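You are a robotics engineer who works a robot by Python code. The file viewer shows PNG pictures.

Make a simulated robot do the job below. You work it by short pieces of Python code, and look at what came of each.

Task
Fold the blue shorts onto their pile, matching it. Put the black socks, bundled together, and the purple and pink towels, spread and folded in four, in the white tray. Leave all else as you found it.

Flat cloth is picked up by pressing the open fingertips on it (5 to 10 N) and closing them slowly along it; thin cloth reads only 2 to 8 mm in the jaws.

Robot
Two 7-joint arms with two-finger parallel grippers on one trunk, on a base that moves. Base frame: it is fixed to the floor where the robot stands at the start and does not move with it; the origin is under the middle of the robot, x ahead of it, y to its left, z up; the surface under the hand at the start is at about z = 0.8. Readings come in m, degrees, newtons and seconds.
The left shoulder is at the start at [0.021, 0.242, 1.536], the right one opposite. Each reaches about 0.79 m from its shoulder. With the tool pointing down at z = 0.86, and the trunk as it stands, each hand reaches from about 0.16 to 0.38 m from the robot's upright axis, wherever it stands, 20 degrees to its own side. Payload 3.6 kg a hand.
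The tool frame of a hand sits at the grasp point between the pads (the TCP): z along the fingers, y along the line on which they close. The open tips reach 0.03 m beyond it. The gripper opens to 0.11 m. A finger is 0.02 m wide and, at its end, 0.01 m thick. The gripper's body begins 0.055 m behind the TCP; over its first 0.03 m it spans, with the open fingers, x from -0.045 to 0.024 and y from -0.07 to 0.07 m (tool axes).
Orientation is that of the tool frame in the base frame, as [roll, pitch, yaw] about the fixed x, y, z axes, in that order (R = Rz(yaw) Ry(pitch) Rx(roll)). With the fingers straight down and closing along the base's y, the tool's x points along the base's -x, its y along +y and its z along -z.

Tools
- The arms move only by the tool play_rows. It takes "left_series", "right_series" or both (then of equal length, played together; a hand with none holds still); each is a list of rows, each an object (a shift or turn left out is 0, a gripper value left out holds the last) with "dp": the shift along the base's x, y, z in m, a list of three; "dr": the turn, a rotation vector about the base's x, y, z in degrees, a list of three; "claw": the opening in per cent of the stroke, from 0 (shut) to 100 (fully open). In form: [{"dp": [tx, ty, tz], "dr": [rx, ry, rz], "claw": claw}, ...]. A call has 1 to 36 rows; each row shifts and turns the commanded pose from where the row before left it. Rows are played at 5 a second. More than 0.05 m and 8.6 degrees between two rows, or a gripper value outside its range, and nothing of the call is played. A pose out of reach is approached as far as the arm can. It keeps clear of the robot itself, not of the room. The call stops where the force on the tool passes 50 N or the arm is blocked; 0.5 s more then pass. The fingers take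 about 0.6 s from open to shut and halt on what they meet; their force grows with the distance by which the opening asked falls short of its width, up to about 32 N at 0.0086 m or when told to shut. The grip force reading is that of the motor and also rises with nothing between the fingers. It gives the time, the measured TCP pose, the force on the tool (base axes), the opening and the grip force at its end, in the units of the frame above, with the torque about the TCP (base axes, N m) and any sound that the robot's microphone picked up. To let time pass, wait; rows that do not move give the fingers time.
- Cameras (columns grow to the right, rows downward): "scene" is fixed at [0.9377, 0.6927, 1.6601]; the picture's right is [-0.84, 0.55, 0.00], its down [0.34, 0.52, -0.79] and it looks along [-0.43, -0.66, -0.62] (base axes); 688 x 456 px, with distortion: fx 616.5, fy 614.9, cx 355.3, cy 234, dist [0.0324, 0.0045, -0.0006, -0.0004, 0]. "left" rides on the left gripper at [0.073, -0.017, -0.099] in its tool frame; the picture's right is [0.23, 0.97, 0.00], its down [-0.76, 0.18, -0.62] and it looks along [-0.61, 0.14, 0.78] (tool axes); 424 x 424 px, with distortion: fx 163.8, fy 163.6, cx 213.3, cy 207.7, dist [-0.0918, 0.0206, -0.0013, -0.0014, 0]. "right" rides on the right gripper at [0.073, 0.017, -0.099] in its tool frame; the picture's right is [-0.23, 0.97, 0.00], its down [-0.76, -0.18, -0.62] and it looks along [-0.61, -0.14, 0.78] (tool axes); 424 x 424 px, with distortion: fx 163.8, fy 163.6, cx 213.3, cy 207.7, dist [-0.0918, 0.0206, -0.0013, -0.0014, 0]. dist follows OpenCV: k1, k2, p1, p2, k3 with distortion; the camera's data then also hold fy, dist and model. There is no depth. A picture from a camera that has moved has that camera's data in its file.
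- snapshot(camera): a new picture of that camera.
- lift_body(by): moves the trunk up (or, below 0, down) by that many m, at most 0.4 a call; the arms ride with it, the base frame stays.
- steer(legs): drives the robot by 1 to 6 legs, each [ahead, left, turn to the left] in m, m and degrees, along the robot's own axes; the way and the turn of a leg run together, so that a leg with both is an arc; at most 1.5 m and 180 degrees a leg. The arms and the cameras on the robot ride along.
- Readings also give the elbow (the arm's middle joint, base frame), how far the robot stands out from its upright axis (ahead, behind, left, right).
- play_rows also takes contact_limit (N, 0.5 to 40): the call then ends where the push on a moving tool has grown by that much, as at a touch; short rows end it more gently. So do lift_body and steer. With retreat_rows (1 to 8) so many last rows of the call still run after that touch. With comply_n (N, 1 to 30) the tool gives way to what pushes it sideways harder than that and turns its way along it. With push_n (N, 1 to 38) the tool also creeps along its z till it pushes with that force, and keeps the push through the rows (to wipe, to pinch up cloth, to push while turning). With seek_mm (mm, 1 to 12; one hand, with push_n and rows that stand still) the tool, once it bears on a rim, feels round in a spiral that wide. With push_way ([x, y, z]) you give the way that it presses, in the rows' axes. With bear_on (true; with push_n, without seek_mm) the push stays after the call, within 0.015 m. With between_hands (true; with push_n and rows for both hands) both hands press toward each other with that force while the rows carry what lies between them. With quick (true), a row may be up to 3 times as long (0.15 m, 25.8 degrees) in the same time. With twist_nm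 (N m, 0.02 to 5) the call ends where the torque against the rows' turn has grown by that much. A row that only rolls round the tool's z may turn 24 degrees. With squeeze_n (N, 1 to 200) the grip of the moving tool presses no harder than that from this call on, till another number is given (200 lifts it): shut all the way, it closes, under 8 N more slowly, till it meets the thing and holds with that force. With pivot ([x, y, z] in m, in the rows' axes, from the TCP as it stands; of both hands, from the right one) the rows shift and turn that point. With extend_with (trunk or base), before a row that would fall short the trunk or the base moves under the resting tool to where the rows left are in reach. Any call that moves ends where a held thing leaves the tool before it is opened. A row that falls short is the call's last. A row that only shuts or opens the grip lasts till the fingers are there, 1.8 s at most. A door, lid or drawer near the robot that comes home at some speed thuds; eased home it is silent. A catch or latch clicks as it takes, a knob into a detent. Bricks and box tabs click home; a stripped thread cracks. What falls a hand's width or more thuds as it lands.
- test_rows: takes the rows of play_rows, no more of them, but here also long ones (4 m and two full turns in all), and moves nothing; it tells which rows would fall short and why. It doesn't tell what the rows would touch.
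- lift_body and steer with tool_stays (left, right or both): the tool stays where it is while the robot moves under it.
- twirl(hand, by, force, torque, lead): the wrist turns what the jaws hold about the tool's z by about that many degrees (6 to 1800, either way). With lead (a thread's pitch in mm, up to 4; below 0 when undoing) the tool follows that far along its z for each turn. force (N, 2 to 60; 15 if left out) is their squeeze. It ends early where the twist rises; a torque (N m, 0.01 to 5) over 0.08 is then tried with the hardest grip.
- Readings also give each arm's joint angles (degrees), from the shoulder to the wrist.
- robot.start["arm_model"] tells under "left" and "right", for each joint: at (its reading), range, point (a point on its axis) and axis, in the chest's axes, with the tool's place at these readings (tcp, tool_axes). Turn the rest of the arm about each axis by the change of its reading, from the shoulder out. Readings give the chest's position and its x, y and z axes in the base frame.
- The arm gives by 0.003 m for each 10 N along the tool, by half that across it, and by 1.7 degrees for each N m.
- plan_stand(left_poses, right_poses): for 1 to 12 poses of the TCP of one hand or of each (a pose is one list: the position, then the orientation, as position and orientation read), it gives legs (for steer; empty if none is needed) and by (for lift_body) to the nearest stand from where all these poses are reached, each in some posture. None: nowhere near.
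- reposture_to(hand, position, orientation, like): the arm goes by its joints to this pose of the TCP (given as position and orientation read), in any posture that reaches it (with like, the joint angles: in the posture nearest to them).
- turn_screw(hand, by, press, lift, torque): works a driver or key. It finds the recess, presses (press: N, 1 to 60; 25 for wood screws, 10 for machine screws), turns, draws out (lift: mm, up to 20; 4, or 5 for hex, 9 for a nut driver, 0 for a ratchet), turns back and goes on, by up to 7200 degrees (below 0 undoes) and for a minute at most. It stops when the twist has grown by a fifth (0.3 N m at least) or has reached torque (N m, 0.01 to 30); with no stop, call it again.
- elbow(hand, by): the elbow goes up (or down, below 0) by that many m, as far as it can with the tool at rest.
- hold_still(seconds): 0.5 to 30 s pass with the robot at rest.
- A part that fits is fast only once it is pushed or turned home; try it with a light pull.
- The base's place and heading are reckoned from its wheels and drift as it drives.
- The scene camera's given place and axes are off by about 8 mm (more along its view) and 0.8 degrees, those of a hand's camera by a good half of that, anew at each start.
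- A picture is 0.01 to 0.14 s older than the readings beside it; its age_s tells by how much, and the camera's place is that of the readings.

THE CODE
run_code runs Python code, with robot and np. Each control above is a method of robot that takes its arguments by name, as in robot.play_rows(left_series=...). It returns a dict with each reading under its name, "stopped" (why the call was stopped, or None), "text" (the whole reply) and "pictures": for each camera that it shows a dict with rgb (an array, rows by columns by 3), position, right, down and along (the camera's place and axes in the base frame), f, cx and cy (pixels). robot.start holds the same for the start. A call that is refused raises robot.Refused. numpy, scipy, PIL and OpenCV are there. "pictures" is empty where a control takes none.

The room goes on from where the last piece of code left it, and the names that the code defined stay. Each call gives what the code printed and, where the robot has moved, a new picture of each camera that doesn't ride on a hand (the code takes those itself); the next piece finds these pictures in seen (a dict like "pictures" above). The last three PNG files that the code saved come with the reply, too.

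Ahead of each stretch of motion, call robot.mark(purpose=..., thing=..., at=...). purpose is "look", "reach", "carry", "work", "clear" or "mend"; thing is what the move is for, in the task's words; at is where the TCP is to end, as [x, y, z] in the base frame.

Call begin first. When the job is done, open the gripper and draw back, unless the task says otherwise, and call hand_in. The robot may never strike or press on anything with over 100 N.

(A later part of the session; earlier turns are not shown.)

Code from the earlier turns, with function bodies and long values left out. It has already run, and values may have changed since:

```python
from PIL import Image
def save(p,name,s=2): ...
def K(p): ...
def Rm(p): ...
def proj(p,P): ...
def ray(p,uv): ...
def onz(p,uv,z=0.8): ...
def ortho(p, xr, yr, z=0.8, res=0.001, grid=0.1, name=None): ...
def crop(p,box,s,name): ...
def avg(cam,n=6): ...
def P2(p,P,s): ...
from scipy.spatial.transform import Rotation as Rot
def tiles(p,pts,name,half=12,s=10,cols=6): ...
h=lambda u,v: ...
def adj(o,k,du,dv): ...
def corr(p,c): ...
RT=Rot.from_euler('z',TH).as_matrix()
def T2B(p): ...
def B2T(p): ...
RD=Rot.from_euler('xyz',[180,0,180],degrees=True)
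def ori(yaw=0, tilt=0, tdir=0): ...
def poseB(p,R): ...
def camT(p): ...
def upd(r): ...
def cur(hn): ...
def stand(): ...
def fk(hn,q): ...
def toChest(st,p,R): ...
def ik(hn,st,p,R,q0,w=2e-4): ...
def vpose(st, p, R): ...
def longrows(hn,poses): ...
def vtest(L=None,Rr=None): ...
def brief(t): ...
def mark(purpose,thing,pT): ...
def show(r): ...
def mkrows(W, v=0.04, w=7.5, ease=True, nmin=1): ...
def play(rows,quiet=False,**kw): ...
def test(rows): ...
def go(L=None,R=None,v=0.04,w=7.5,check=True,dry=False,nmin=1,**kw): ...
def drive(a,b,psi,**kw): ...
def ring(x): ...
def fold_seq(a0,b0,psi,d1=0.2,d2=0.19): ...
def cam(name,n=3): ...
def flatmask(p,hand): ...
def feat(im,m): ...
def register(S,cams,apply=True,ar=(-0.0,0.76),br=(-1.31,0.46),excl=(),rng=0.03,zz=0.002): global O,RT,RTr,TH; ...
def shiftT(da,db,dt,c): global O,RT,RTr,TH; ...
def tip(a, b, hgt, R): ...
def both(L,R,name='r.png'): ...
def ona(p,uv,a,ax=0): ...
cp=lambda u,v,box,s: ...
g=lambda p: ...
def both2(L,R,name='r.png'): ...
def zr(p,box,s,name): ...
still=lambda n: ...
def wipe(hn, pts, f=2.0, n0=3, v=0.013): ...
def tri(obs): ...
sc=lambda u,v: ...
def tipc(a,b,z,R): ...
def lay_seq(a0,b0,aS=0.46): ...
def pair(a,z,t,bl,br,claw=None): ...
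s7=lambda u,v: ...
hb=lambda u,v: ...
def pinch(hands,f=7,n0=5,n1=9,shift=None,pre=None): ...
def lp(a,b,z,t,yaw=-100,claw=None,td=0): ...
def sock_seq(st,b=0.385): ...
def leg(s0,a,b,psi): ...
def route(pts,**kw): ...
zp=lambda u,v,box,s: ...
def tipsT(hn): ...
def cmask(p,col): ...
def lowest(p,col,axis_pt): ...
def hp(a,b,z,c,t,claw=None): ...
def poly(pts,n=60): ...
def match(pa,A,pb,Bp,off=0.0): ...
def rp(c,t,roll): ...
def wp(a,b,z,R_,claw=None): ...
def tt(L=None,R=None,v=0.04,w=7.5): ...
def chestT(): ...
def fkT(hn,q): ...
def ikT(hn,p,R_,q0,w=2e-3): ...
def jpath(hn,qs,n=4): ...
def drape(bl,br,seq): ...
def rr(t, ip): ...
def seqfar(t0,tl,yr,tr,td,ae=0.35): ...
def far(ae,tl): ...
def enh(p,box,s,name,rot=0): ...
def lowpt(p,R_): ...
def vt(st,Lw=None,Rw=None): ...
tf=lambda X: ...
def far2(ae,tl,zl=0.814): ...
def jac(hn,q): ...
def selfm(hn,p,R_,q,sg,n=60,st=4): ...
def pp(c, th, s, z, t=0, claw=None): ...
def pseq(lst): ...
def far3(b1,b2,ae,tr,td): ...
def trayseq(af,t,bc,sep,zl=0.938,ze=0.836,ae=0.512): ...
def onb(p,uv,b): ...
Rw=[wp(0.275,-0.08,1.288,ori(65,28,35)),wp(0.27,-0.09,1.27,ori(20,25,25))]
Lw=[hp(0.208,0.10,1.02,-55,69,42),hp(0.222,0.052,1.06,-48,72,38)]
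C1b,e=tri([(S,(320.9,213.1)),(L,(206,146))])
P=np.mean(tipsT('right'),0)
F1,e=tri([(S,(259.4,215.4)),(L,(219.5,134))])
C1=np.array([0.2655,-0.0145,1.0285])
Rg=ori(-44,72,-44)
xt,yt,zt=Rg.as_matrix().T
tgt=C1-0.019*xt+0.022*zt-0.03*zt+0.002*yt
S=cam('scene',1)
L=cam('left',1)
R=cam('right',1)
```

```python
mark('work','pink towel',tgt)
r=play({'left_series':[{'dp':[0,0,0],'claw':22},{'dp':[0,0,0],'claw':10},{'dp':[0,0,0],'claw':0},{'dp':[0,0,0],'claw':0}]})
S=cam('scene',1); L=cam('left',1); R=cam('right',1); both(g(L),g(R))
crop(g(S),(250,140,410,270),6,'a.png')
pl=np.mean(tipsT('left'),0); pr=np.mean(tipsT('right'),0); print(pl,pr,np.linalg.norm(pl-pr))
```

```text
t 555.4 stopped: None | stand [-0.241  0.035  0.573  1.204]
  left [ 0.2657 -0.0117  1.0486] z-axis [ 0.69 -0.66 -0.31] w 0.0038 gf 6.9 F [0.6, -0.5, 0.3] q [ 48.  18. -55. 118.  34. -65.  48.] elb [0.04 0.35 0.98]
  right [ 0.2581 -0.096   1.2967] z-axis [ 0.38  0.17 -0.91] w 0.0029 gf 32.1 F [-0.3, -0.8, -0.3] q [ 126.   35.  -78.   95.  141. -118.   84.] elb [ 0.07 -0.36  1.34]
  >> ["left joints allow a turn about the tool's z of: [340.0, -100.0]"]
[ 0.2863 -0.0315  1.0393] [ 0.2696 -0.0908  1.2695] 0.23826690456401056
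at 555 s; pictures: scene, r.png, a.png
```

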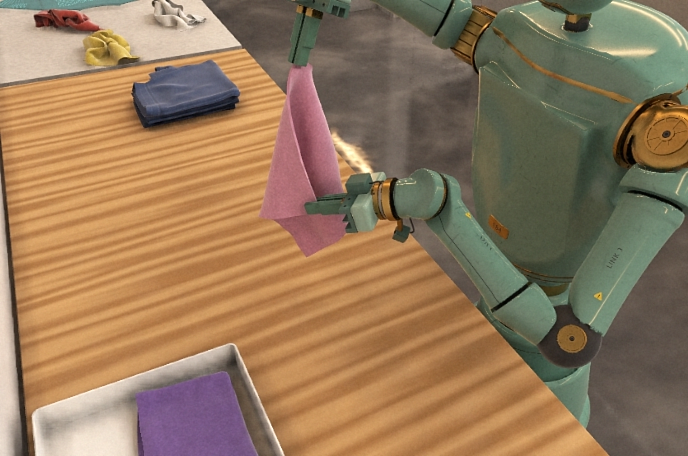

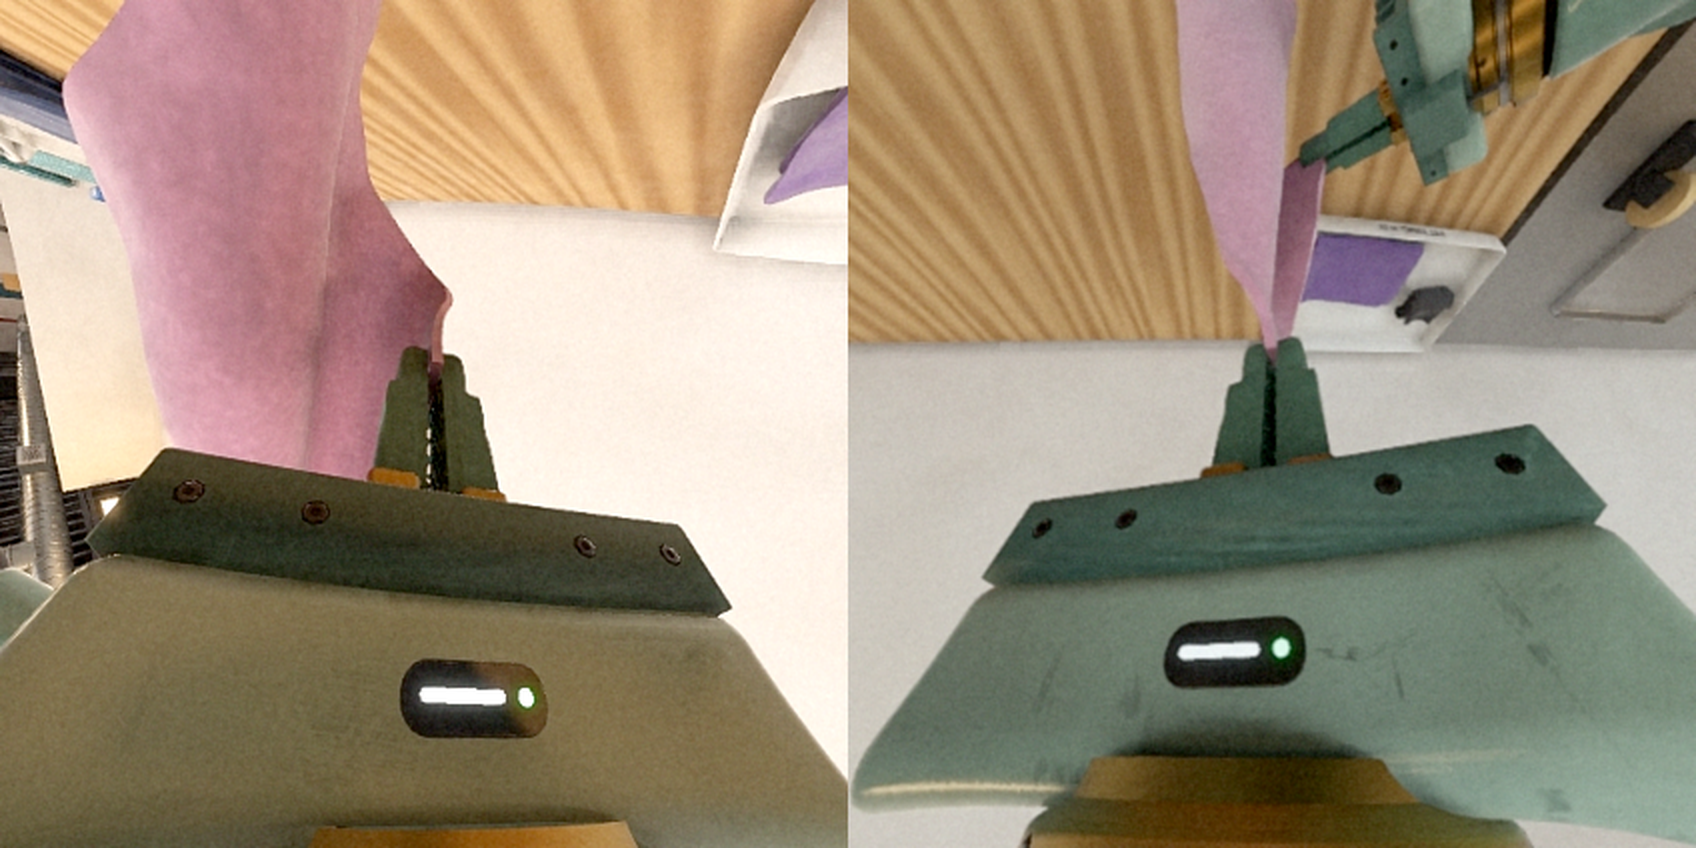

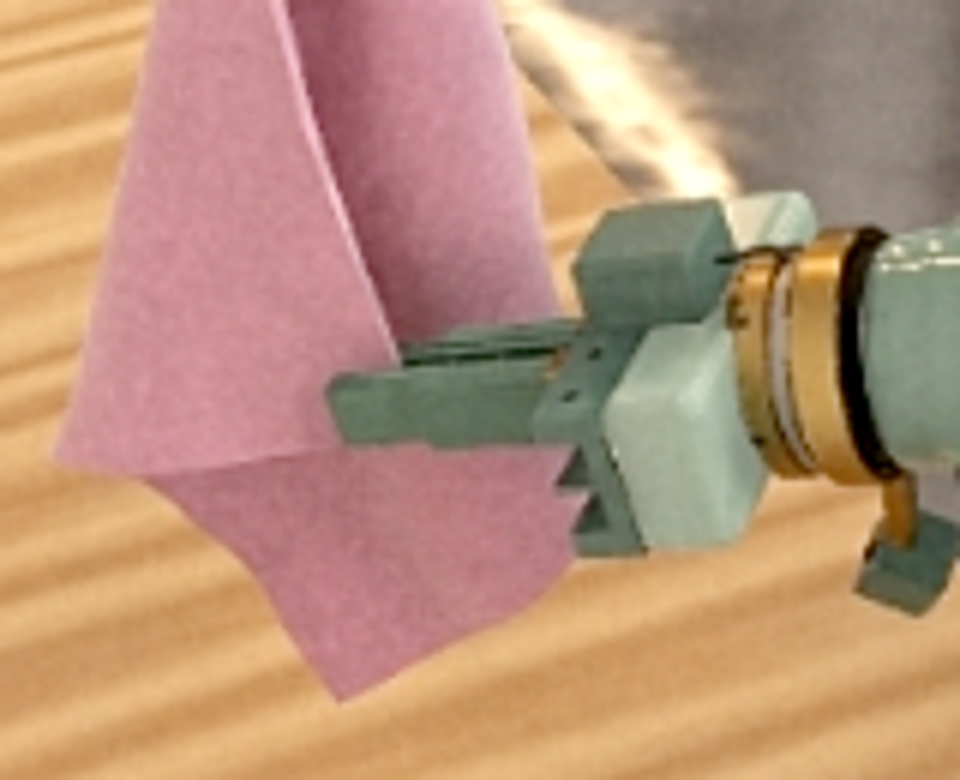

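```python
Rw=[wp(0.255,-0.09,1.258,ori(42,24,42)),wp(0.195,-0.087,1.208,ori(68,23,65)),wp(0.10,-0.081,1.125,ori(90,20,80))]
Lw=[wp(0.255,0.04,1.076,ori(-58,55,-50)),wp(0.195,0.112,1.103,ori(-75,30,-55)),wp(0.10,0.151,1.125,ori(-90,8,-45))]
print(brief(tt(Lw,Rw)))
fd=[(0.11,1.085),(0.185,1.01),(0.27,0.925),(0.34,0.855),(0.375,0.812)]
Lf=[wp(a,0.151,z,ori(-90,4*(1-i/4),-45)) for i,(a,z) in enumerate(fd)]; Rf=[wp(a,-0.081,z,ori(90,20-i,85)) for i,(a,z) in enumerate(fd)]
print(brief(tt(Lw+Lf,Rw+Rf,v=0.048,w=8.4)))
rows=mkrows({'left':Lw,'right':Rw},0.03,6)
pl,Rl=cur('left'); pr,Rr_=cur('right')
for a_,b_ in zip(rows['left_series'],rows['right_series']):
    pl=pl+RT.T@a_['dp']; pr=pr+RT.T@b_['dp']; Rl=Rot.from_rotvec(RT.T@np.radians(a_['dr']))*Rl; Rr_=Rot.from_rotvec(RT.T@np.radians(b_['dr']))*Rr_
    print(round(np.linalg.norm(pl+0.03*Rl.apply([0,0,1])-pr-0.03*Rr_.apply([0,0,1])),3),end=' ')
```

```text
every row is in reach
every row is in reach
0.235 0.23 0.226 0.224 0.224 0.223 0.224 0.224 0.225 0.225 0.226 0.226 0.228 0.23 0.232
at 555 s; pictures: scene
```

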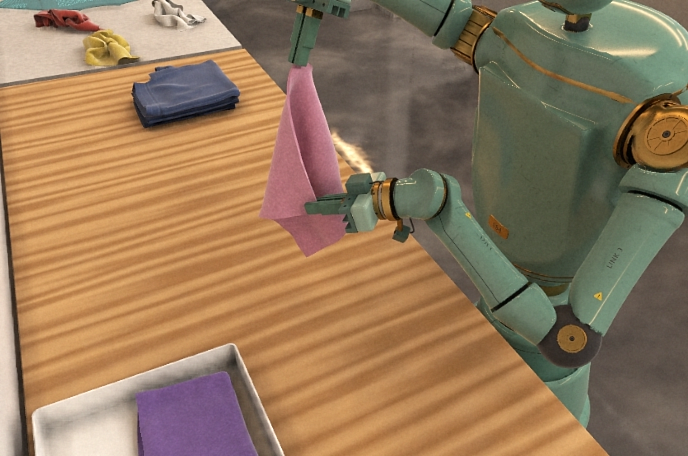

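```python
mark('work','pink towel',Lw[-1][0])
r=go(L=Lw,R=Rw,v=0.03,w=6)
S=cam('scene',1); L=cam('left',1); R=cam('right',1); both(g(L),g(R))
crop(g(S),(280,60,560,400),3,'a.png')
```

```text
t 558.8 stopped: None | stand [-0.241  0.035  0.573  1.204]
  left [0.0971 0.1537 1.1544] z-axis [ 0.1  -0.1  -0.99] w 0.0038 gf 6.3 F [0.4, -1.4, -0.5] q [ 111.   39.  -73.  130.  150. -119.   44.] elb [0.08 0.45 1.27]
  right [ 0.0989 -0.0908  1.1535] z-axis [ 0.05  0.34 -0.94] w 0.0029 gf 31.8 F [0.0, 0.2, -0.7] q [  96.   47.  -58.  133.  146. -114.   38.] elb [ 0.06 -0.42  1.21]
  >> ["left joints allow a turn about the tool's z of: [240.0, -180.0]", "right joints allow a turn about the tool's z of: [190.0, -240.0]"]
at 559 s; pictures: scene, r.png, a.png
```

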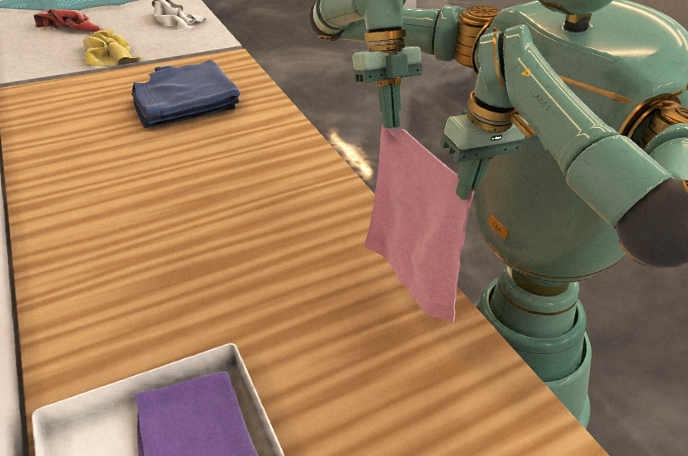

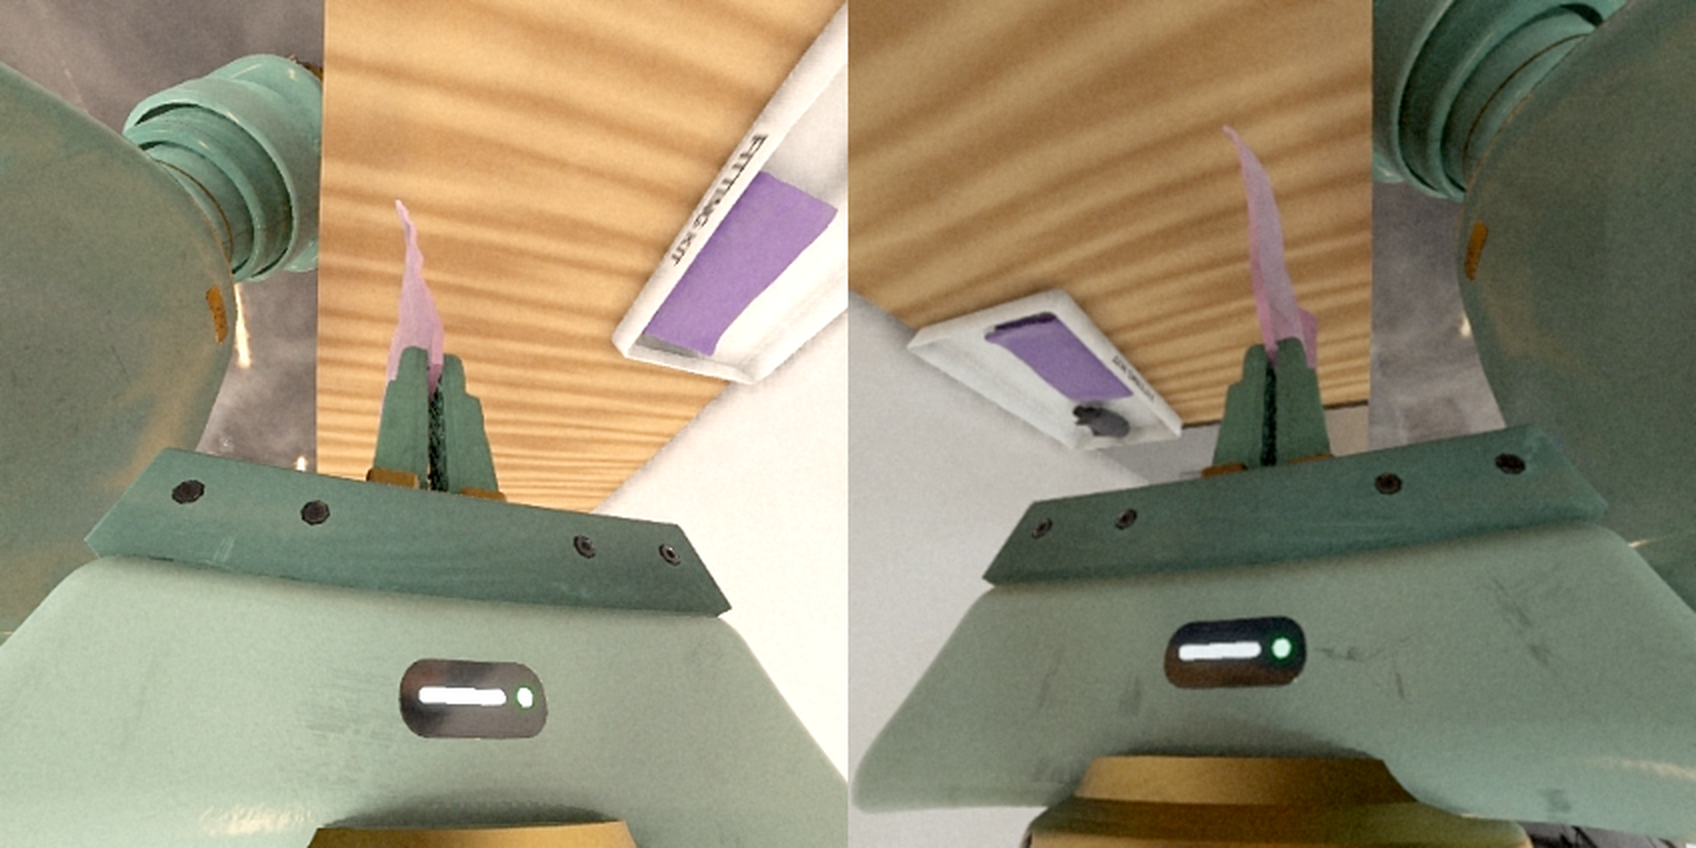

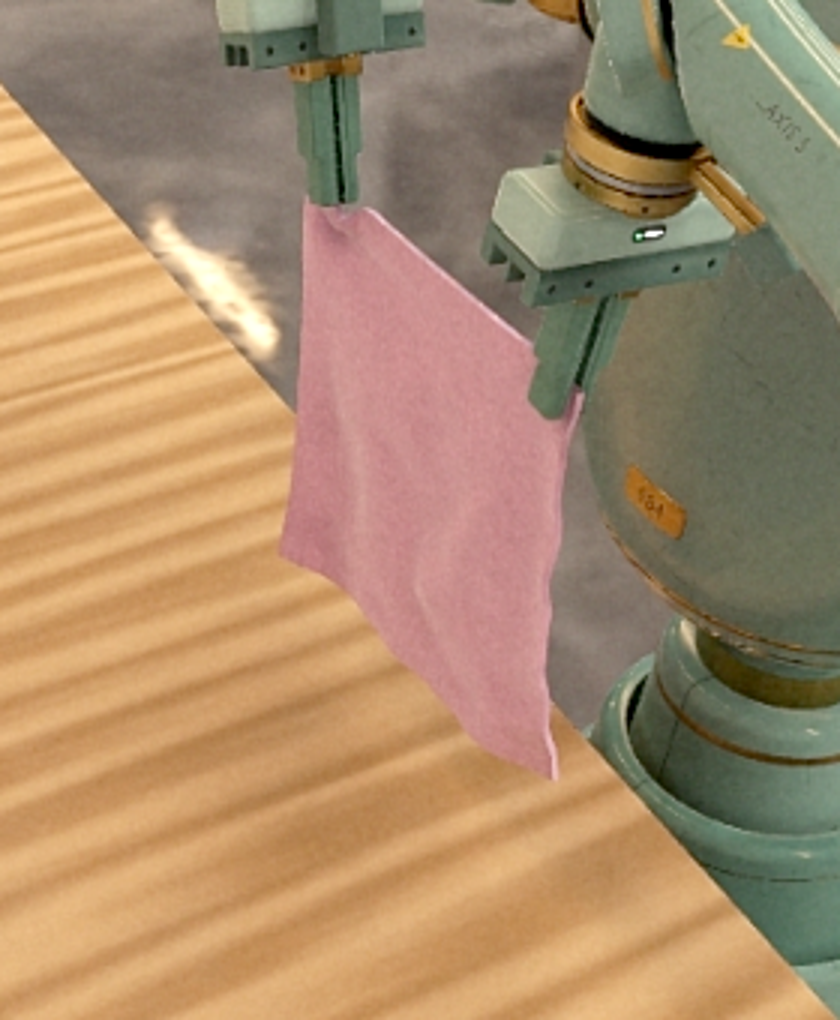

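```python
print(tri([(S,(465,319.3)),(L,(200,101))]), tri([(S,(373.7,244.3)),(R,(190,63.5))]))
print(onz(S,[(465,319.3),(373.7,244.3)],0.86).round(3), onz(S,[(465,319.3),(373.7,244.3)],0.845).round(3))
print(proj(S,np.array(tipsT('left')+tipsT('right'))).round(1))
crop(g(S),(365,100,425,160),12,'b.png')
```

```text
(array([0.0824, 0.1709, 0.8632]), [0.0091, 0.0091]) (array([ 0.127 , -0.092 ,  0.8519]), [0.0077, 0.0077])
[[ 0.076  0.177  0.86 ]
 [ 0.125 -0.08   0.86 ]] [[ 0.066  0.166  0.845]
 [ 0.116 -0.096  0.845]]
[[466.4 191.8]
 [459.  193.3]
 [386.4 126.3]
 [392.8 125.2]]
at 559 s; pictures: b.png
```

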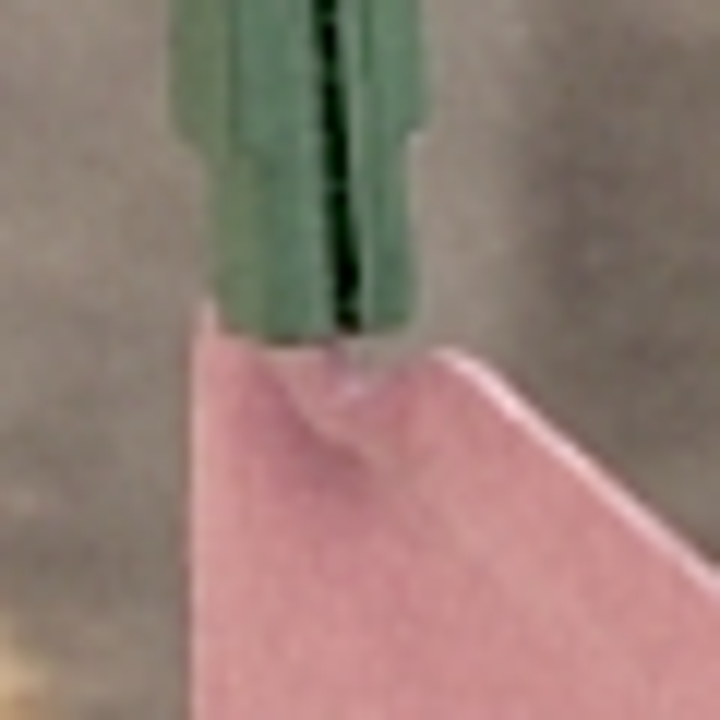

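```python
def pq(c,th,s,z,t=0,claw=None,sp=0):
    # as pp, with each hand's fingers leaning toward the other's by sp
    u=np.array([np.cos(np.radians(th)),np.sin(np.radians(th))])*s/2
    T_=ori(0,t,th-90)*RD.inv()
    return wp(c[0]+u[0],c[1]+u[1],z,T_*ori(th-180,sp,th-180),claw),wp(c[0]-u[0],c[1]-u[1],z,T_*ori(th,sp,th),claw)
def qseq(lst):
    o=[pq(*a) for a in lst]; return [a[0] for a in o],[a[1] for a in o]
for s_,sp in ((0.085,6),(0.085,10),(0.085,14),(0.085,18),(0.095,10)):
    a_,b_=qseq([((0.18,0.035),90,0.16,0.93,0,None,sp),((0.18,0.035),90,s_,0.85,0,None,sp)])
    r1=brief(tt(a_,b_))
    a_,b_=qseq([((0.18,0.035),90,0.2,0.93,0,None,sp)]+[((0.18,0.035),th,0.16,0.90,0,None,sp) for th in (60,30)]+[((0.18,0.035),0,0.12,0.86,0,None,sp),((0.18,0.035),0,s_,0.80,0,None,sp)])
    print(s_,sp,r1,'|',brief(tt(a_,b_)))
```

```text
0.085 6 every row is in reach | every row is in reach
0.085 10 every row is in reach | every row is in reach
0.085 14 every row is in reach | every row is in reach
0.085 18 every row is in reach | every row is in reach
0.095 10 every row is in reach | every row is in reach
at 563 s; pictures: scene
```

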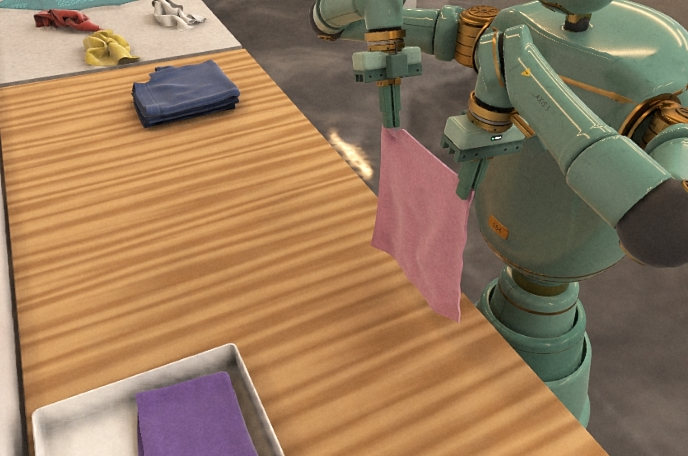

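```python
for s_,sp in ((0.10,0),(0.09,0),(0.08,0),(0.06,0),(0.03,0),(0.06,8)):
    a_,b_=qseq([((0.18,0.035),90,0.16,0.93,0,None,sp),((0.18,0.035),90,s_,0.85,0,None,sp)])
    print(s_,sp,tt(a_,b_)[:300])
```

```text
0.1 0 every row is in reach
0.09 0 left hand would fall short: row 9 (row 9: the arm would meet the other arm; short by 0.016 m and 0.0 degrees; another posture of the arm reaches the last pose; with extend_with the robot looks for a place from which the rows are in reach)
0.08 0 left hand would fall short: row 8, 9 (row 8: the arm would meet the other arm; short by 0.009 m and 0.0 degrees; another posture of the arm reaches the last pose; with extend_with the robot looks for a place from which the rows are in reach)
right hand would fall short: row 9 (row 9: the arm would m
0.06 0 left hand would fall short: row 8, 9 (row 8: the arm would meet the other arm; short by 0.009 m and 0.0 degrees; another posture of the arm reaches the last pose; with extend_with the robot looks for a place from which the rows are in reach)
right hand would fall short: row 8, 9 (row 8: the arm woul
0.03 0 left hand would fall short: row 8, 9 (row 8: the arm would meet the other arm; short by 0.021 m and 0.0 degrees; another posture of the arm reaches the last pose; with extend_with the robot looks for a place from which the rows are in reach)
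right hand would fall short: row 8, 9 (row 8: the arm woul
0.06 8 every row is in reach
at 565 s; pictures: scene
```

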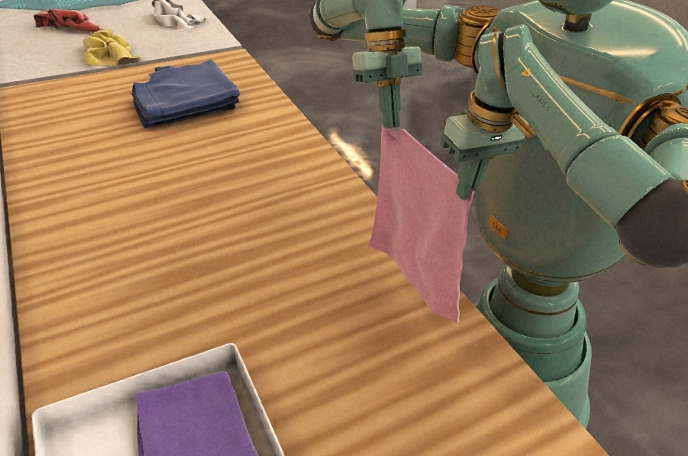

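```python
fd=[(0.108,1.072),(0.18,1.0),(0.26,0.92),(0.33,0.85),(0.37,0.814)]
Lf=[wp(a-0.014*min(1,i/2),0.151,z-0.008*(i<2),ori(-90,4*(1-i/4),-45)) for i,(a,z) in enumerate(fd)]; Rf=[wp(a,-0.081,z,ori(90,20-i,88)) for i,(a,z) in enumerate(fd)]
mark('work','pink towel',Lf[-1][0])
r=go(L=Lf,R=Rf,v=0.03,w=6)
S=cam('scene',3); L=cam('left',3); R=cam('right',3); both(g(L),g(R))
Image.fromarray(np.hstack([ortho(g(p_),(0.0,0.45),(-0.2,0.25),0.80,0.0008,0.05) for p_ in (L,S,R)])).save('o.png')
```

```text
t 568.2 stopped: None | stand [-0.241  0.035  0.573  1.204]
  left [0.3549 0.1513 0.8441] z-axis [-0.   -0.01 -1.  ] w 0.0038 gf 7.5 F [0.2, -1.0, 1.2] q [  71.    9.  -68.   51.   92. -103.  -21.] elb [0.11 0.3  1.07]
  right [ 0.3685 -0.0895  0.8425] z-axis [ 0.01  0.28 -0.96] w 0.0029 gf 31.5 F [-0.4, -0.2, -0.1] q [ 65.  14. -54.  51.  93. -97. -34.] elb [ 0.1  -0.26  1.05]
  >> ["left joints allow a turn about the tool's z of: [150.0, -190.0]", "right joints allow a turn about the tool's z of: [200.0, -130.0]"]
at 568 s; pictures: scene, r.png, o.png
```

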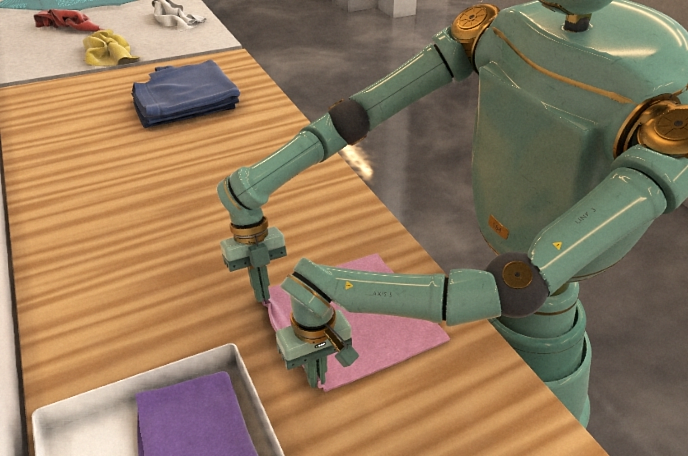

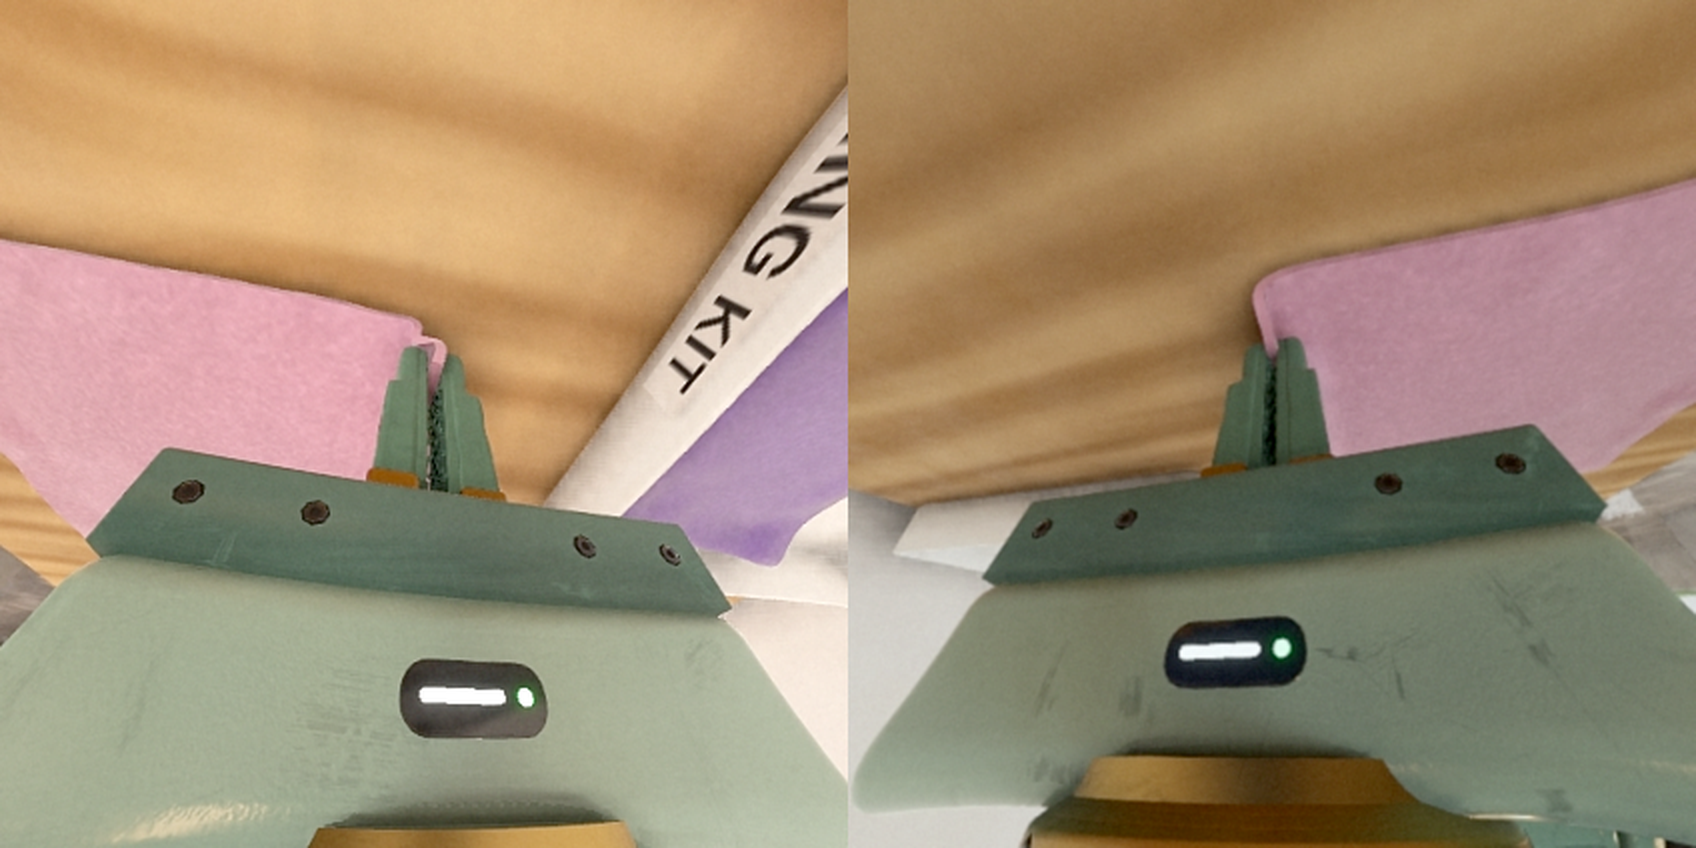

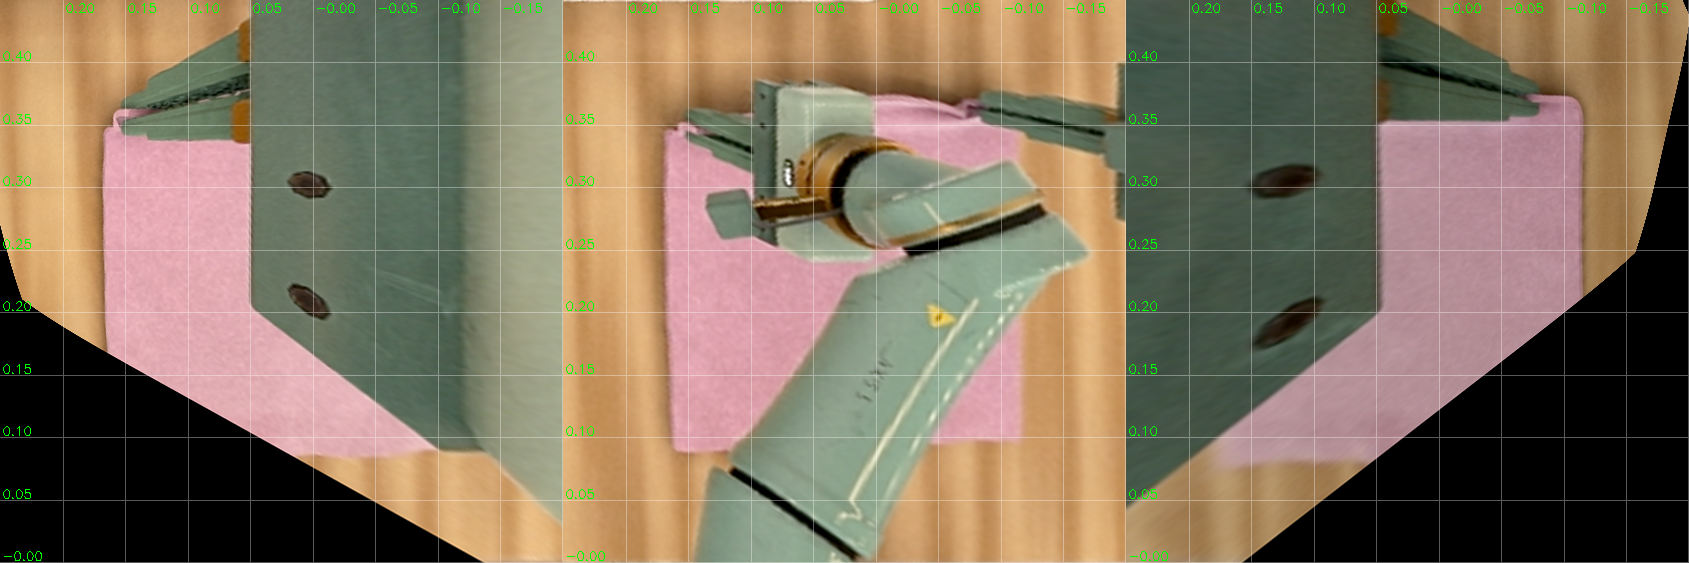

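```python
lean=lambda t,d=0: ori(0,t,d)*RD.inv()
def back(te):
    fb=[(0.34,0.352,0.86,0.15),(0.275,0.282,0.903,0.42),(0.20,0.20,0.883,0.72),(0.137,0.132,0.84,0.93),(0.108,0.102,0.814,1.0)]
    Lf=[wp(al,0.151-0.004*k,z,ori(-90,te*k,0)) for al,ar,z,k in fb]
    Rf=[wp(ar,-0.081-0.003*k,z,lean(te*k)*ori(90,16-8*k,90)) for al,ar,z,k in fb]
    return Lf,Rf
for te in (45,38,30):
    Lf,Rf=back(te); print(te,brief(tt(Lf,Rf)))
print(onz(S,[(449,339),(377.5,254)],0.80).round(3))
crop(g(S),(240,240,460,410),5,'a.png')
```

```text
45 every row is in reach
38 every row is in reach
30 every row is in reach
[[ 0.092  0.161  0.8  ]
 [ 0.098 -0.111  0.8  ]]
at 568 s; pictures: scene, a.png
```

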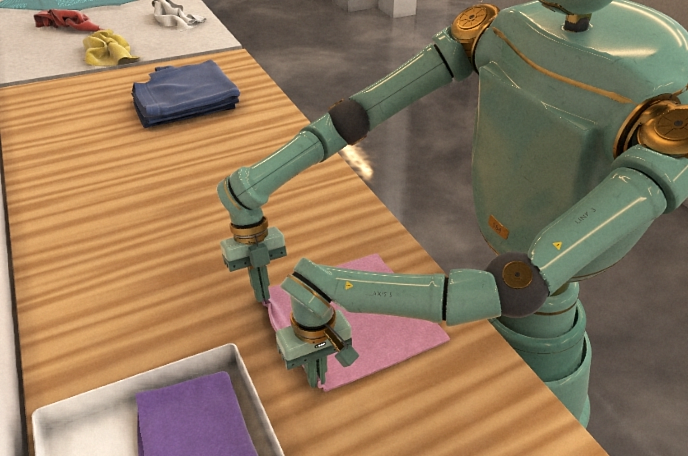

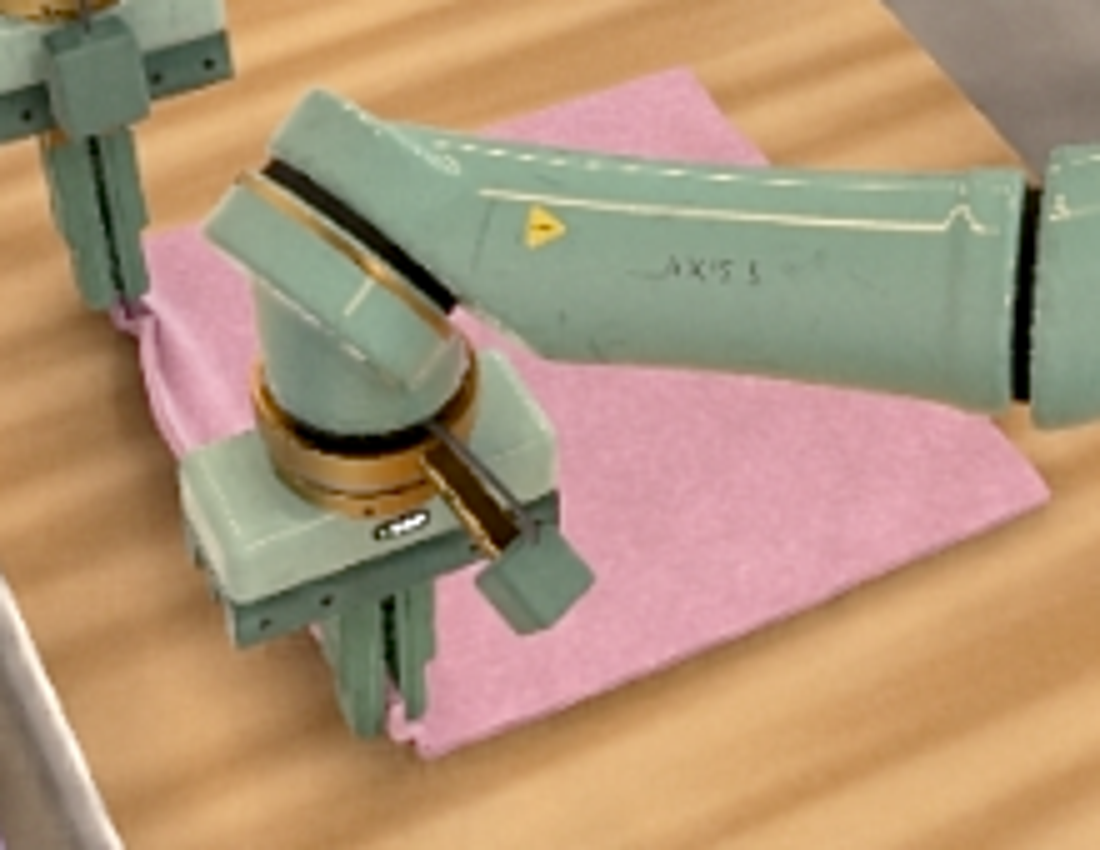

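```python
Lf,Rf=back(38)
Lf[-1]=(Lf[-1][0]+[0,0,0.003],)+Lf[-1][1:]; Rf[-1]=(Rf[-1][0]+[0,0,0.004],)+Rf[-1][1:]
mark('work','pink towel',Lf[-1][0])
r=go(L=Lf,R=Rf,v=0.025,w=6)
S=cam('scene',3); L=cam('left',3); R=cam('right',3); both(g(L),g(R))
Image.fromarray(np.hstack([ortho(g(p_),(0.0,0.35),(-0.2,0.25),0.80,0.0008,0.05) for p_ in (L,S,R)])).save('o.png')
crop(g(S),(290,210,490,400),5,'a.png')
```

```text
t 571.6 stopped: None | stand [-0.241  0.035  0.573  1.204]
  left [0.0899 0.1462 0.8415] z-axis [ 0.61 -0.   -0.79] w 0.0035 gf 6.9 F [0.6, -0.5, 0.3] q [  48.   35.  -96.  135.   42. -123.   47.] elb [0.   0.43 0.99]
  right [ 0.0836 -0.088   0.8424] z-axis [ 0.61  0.14 -0.78] w 0.0029 gf 32.4 F [0.2, -0.5, 1.1] q [  29.   44.  -78.  139.   25. -103.   23.] elb [-0.07 -0.4   0.97]
  >> ["left joints allow a turn about the tool's z of: [260.0, -200.0]", "right joints allow a turn about the tool's z of: [200.0, -260.0]"]
at 572 s; pictures: scene, r.png, o.png, a.png
```

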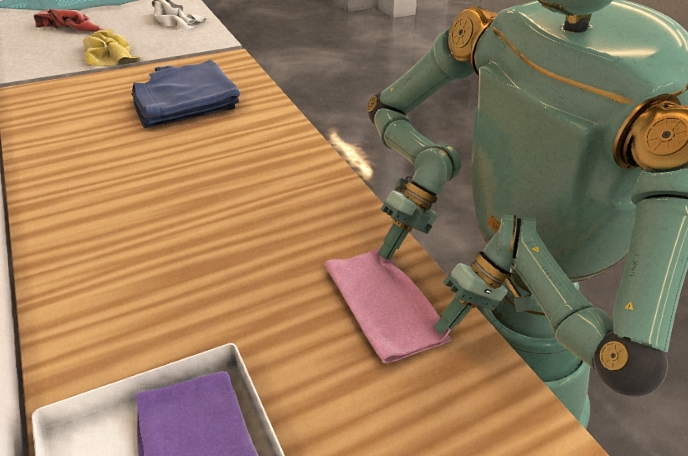

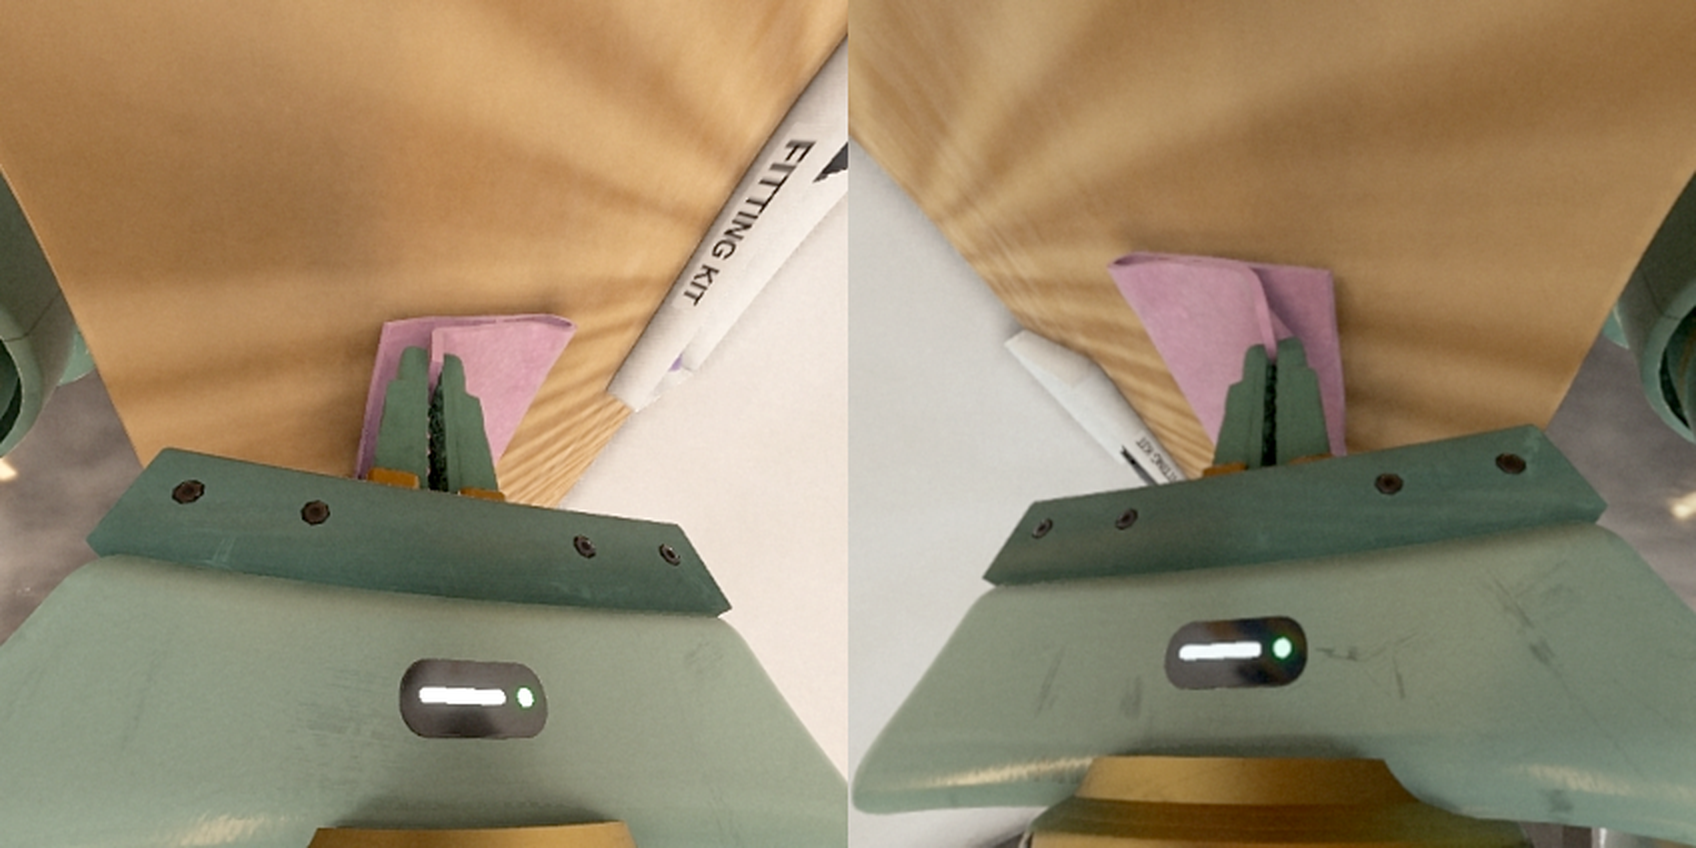

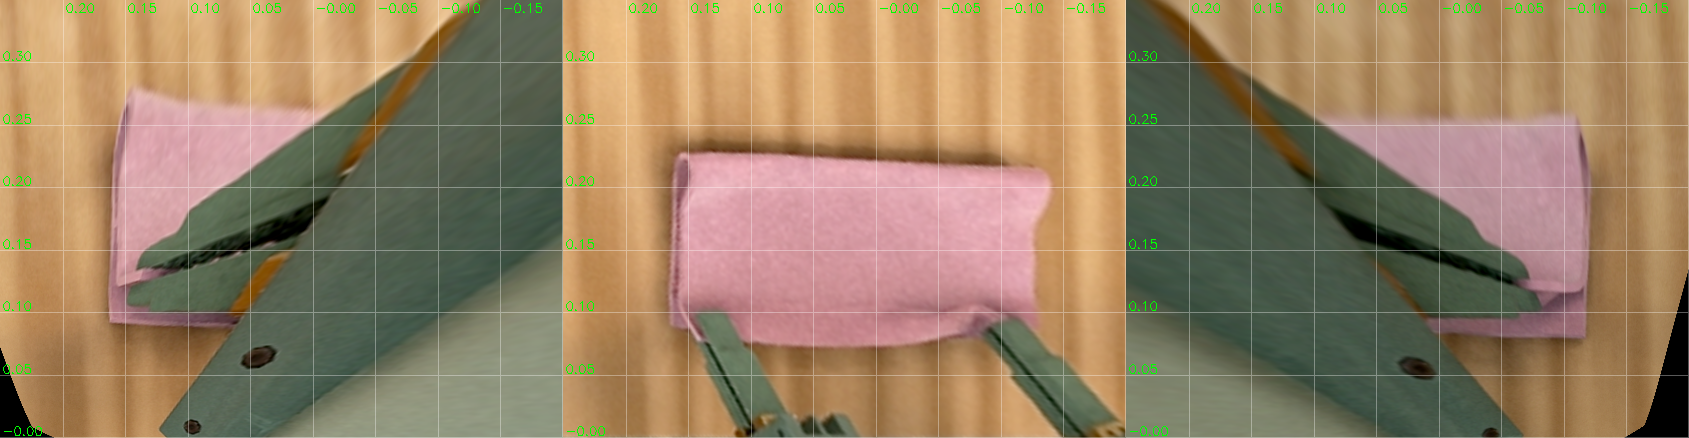

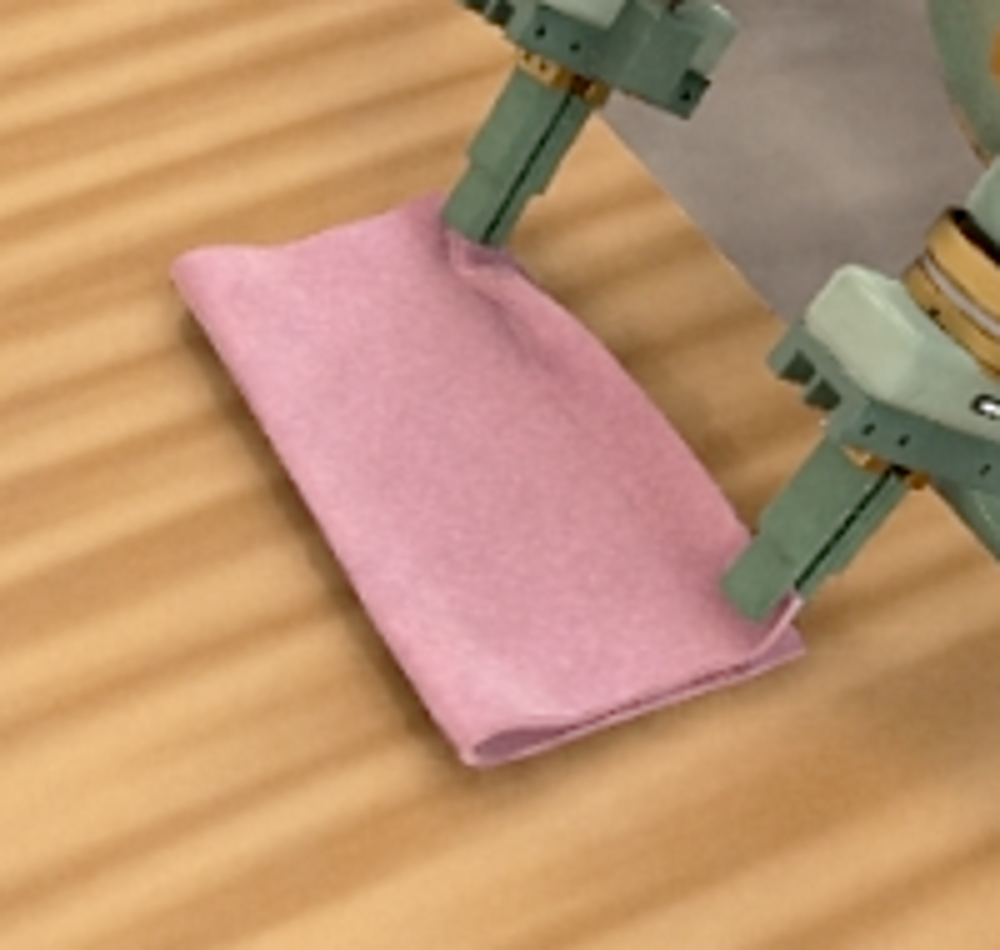

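```python
pl,Rl=cur('left'); pr,Rr_=cur('right'); zl_=Rl.apply([0,0,1]); zr_=Rr_.apply([0,0,1])
mark('clear','pink towel',pq((0.16,0.03),75,0.20,0.92,0,36,9)[0][0])
r=go(L=[(pl+[-0.002,0,0.003],Rl,22)],R=[(pr+[-0.002,0,0.003],Rr_,22)],nmin=3,quiet=True)
l_,r_=pq((0.14,0.03),80,0.21,0.915,12,36,9)
r=go(L=[(pl-0.03*zl_+[-0.006,0,0.004],Rl,26),l_],R=[(pr-0.03*zr_+[-0.006,0,0.004],Rr_,26),r_],v=0.025,w=7)
S=cam('scene',3); L=cam('left',3); R=cam('right',3); both(g(L),g(R))
Image.fromarray(np.hstack([ortho(g(p_),(0.0,0.35),(-0.2,0.25),0.803,0.0008,0.05) for p_ in (L,S,R)])).save('o.png')
crop(g(S),(290,210,490,400),5,'a.png')
```

```text
Traceback (most recent call last):
  File "code197", line 5, in <module>
    r=go(L=[(pl-0.03*zl_+[-0.006,0,0.004],Rl,26),l_],R=[(pr-0.03*zr_+[-0.006,0,0.004],Rr_,26),r_],v=0.025,w=7)
  File "code15", line 57, in go
    if 'every row' not in t: raise Exception('not played: '+t)
                             ^^^^^^^^^^^^^^^^^^^^^^^^^^^^^^^^^
Exception: not played: left hand would fall short: row 1, 2 (row 1: the arm would meet the robot's body; short by 0.012 m and 0.0 degrees; another posture of the arm reaches the last pose; with extend_with the robot looks for a place from which the rows are in reach)
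right hand would fall short: row 2, 3, 4 (row 2: joint 4 at its end (1 is at the shoulder); short by 0.014 m and 1.0 degrees; another posture of the arm reaches the last pose; with extend_with the robot looks for a place from which the rows are in reach)
at 572 s; pictures: scene
```

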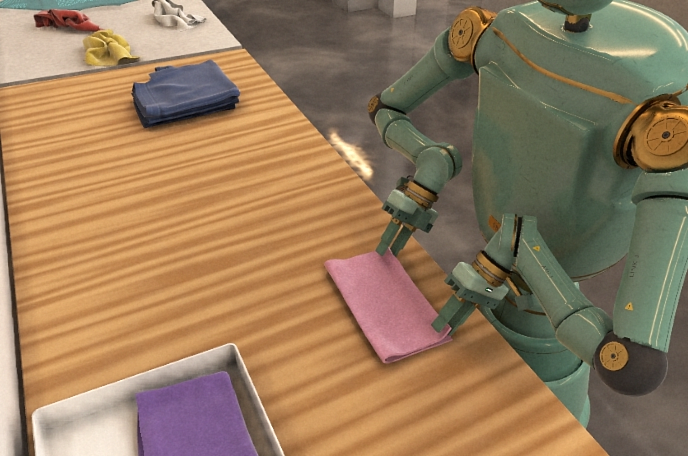

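```python
l_,r_=pq((0.135,0.03),80,0.21,0.915,6,36,9)
Lw=[wp(0.088,0.146,0.845,ori(-90,22,0),26),l_]; Rw=[wp(0.086,-0.084,0.845,lean(22)*ori(90,8,90),26),r_]
print(brief(tt(Lw,Rw,v=0.025,w=7)))
r=go(L=Lw,R=Rw,v=0.025,w=7)
S=cam('scene',3); L=cam('left',3); R=cam('right',3); both(g(L),g(R))
Image.fromarray(np.hstack([ortho(g(p_),(0.0,0.35),(-0.2,0.25),0.803,0.0008,0.05) for p_ in (L,S,R)])).save('o.png')
crop(g(S),(290,210,490,400),5,'a.png')
```

```text
every row is in reach
t 574.9 stopped: None | stand [-0.241  0.035  0.573  1.204]
  left [0.1511 0.139  0.9445] z-axis [ 0.07 -0.17 -0.98] w 0.0394 gf 0.1 F [0.2, 0.0, 0.2] q [  64.   36.  -67.  124.  106. -117.   17.] elb [0.06 0.44 1.06]
  right [ 0.1128 -0.0774  0.9446] z-axis [ 0.13  0.13 -0.98] w 0.0391 gf 0.0 F [-0.1, -0.6, -0.5] q [  55.   36.  -61.  135.  106. -131.   51.] elb [ 0.04 -0.37  1.03]
  >> ["left joints allow a turn about the tool's z of: [210.0, -160.0]", "right joints allow a turn about the tool's z of: [120.0, -230.0]"]
at 575 s; pictures: scene, r.png, o.png, a.png
```

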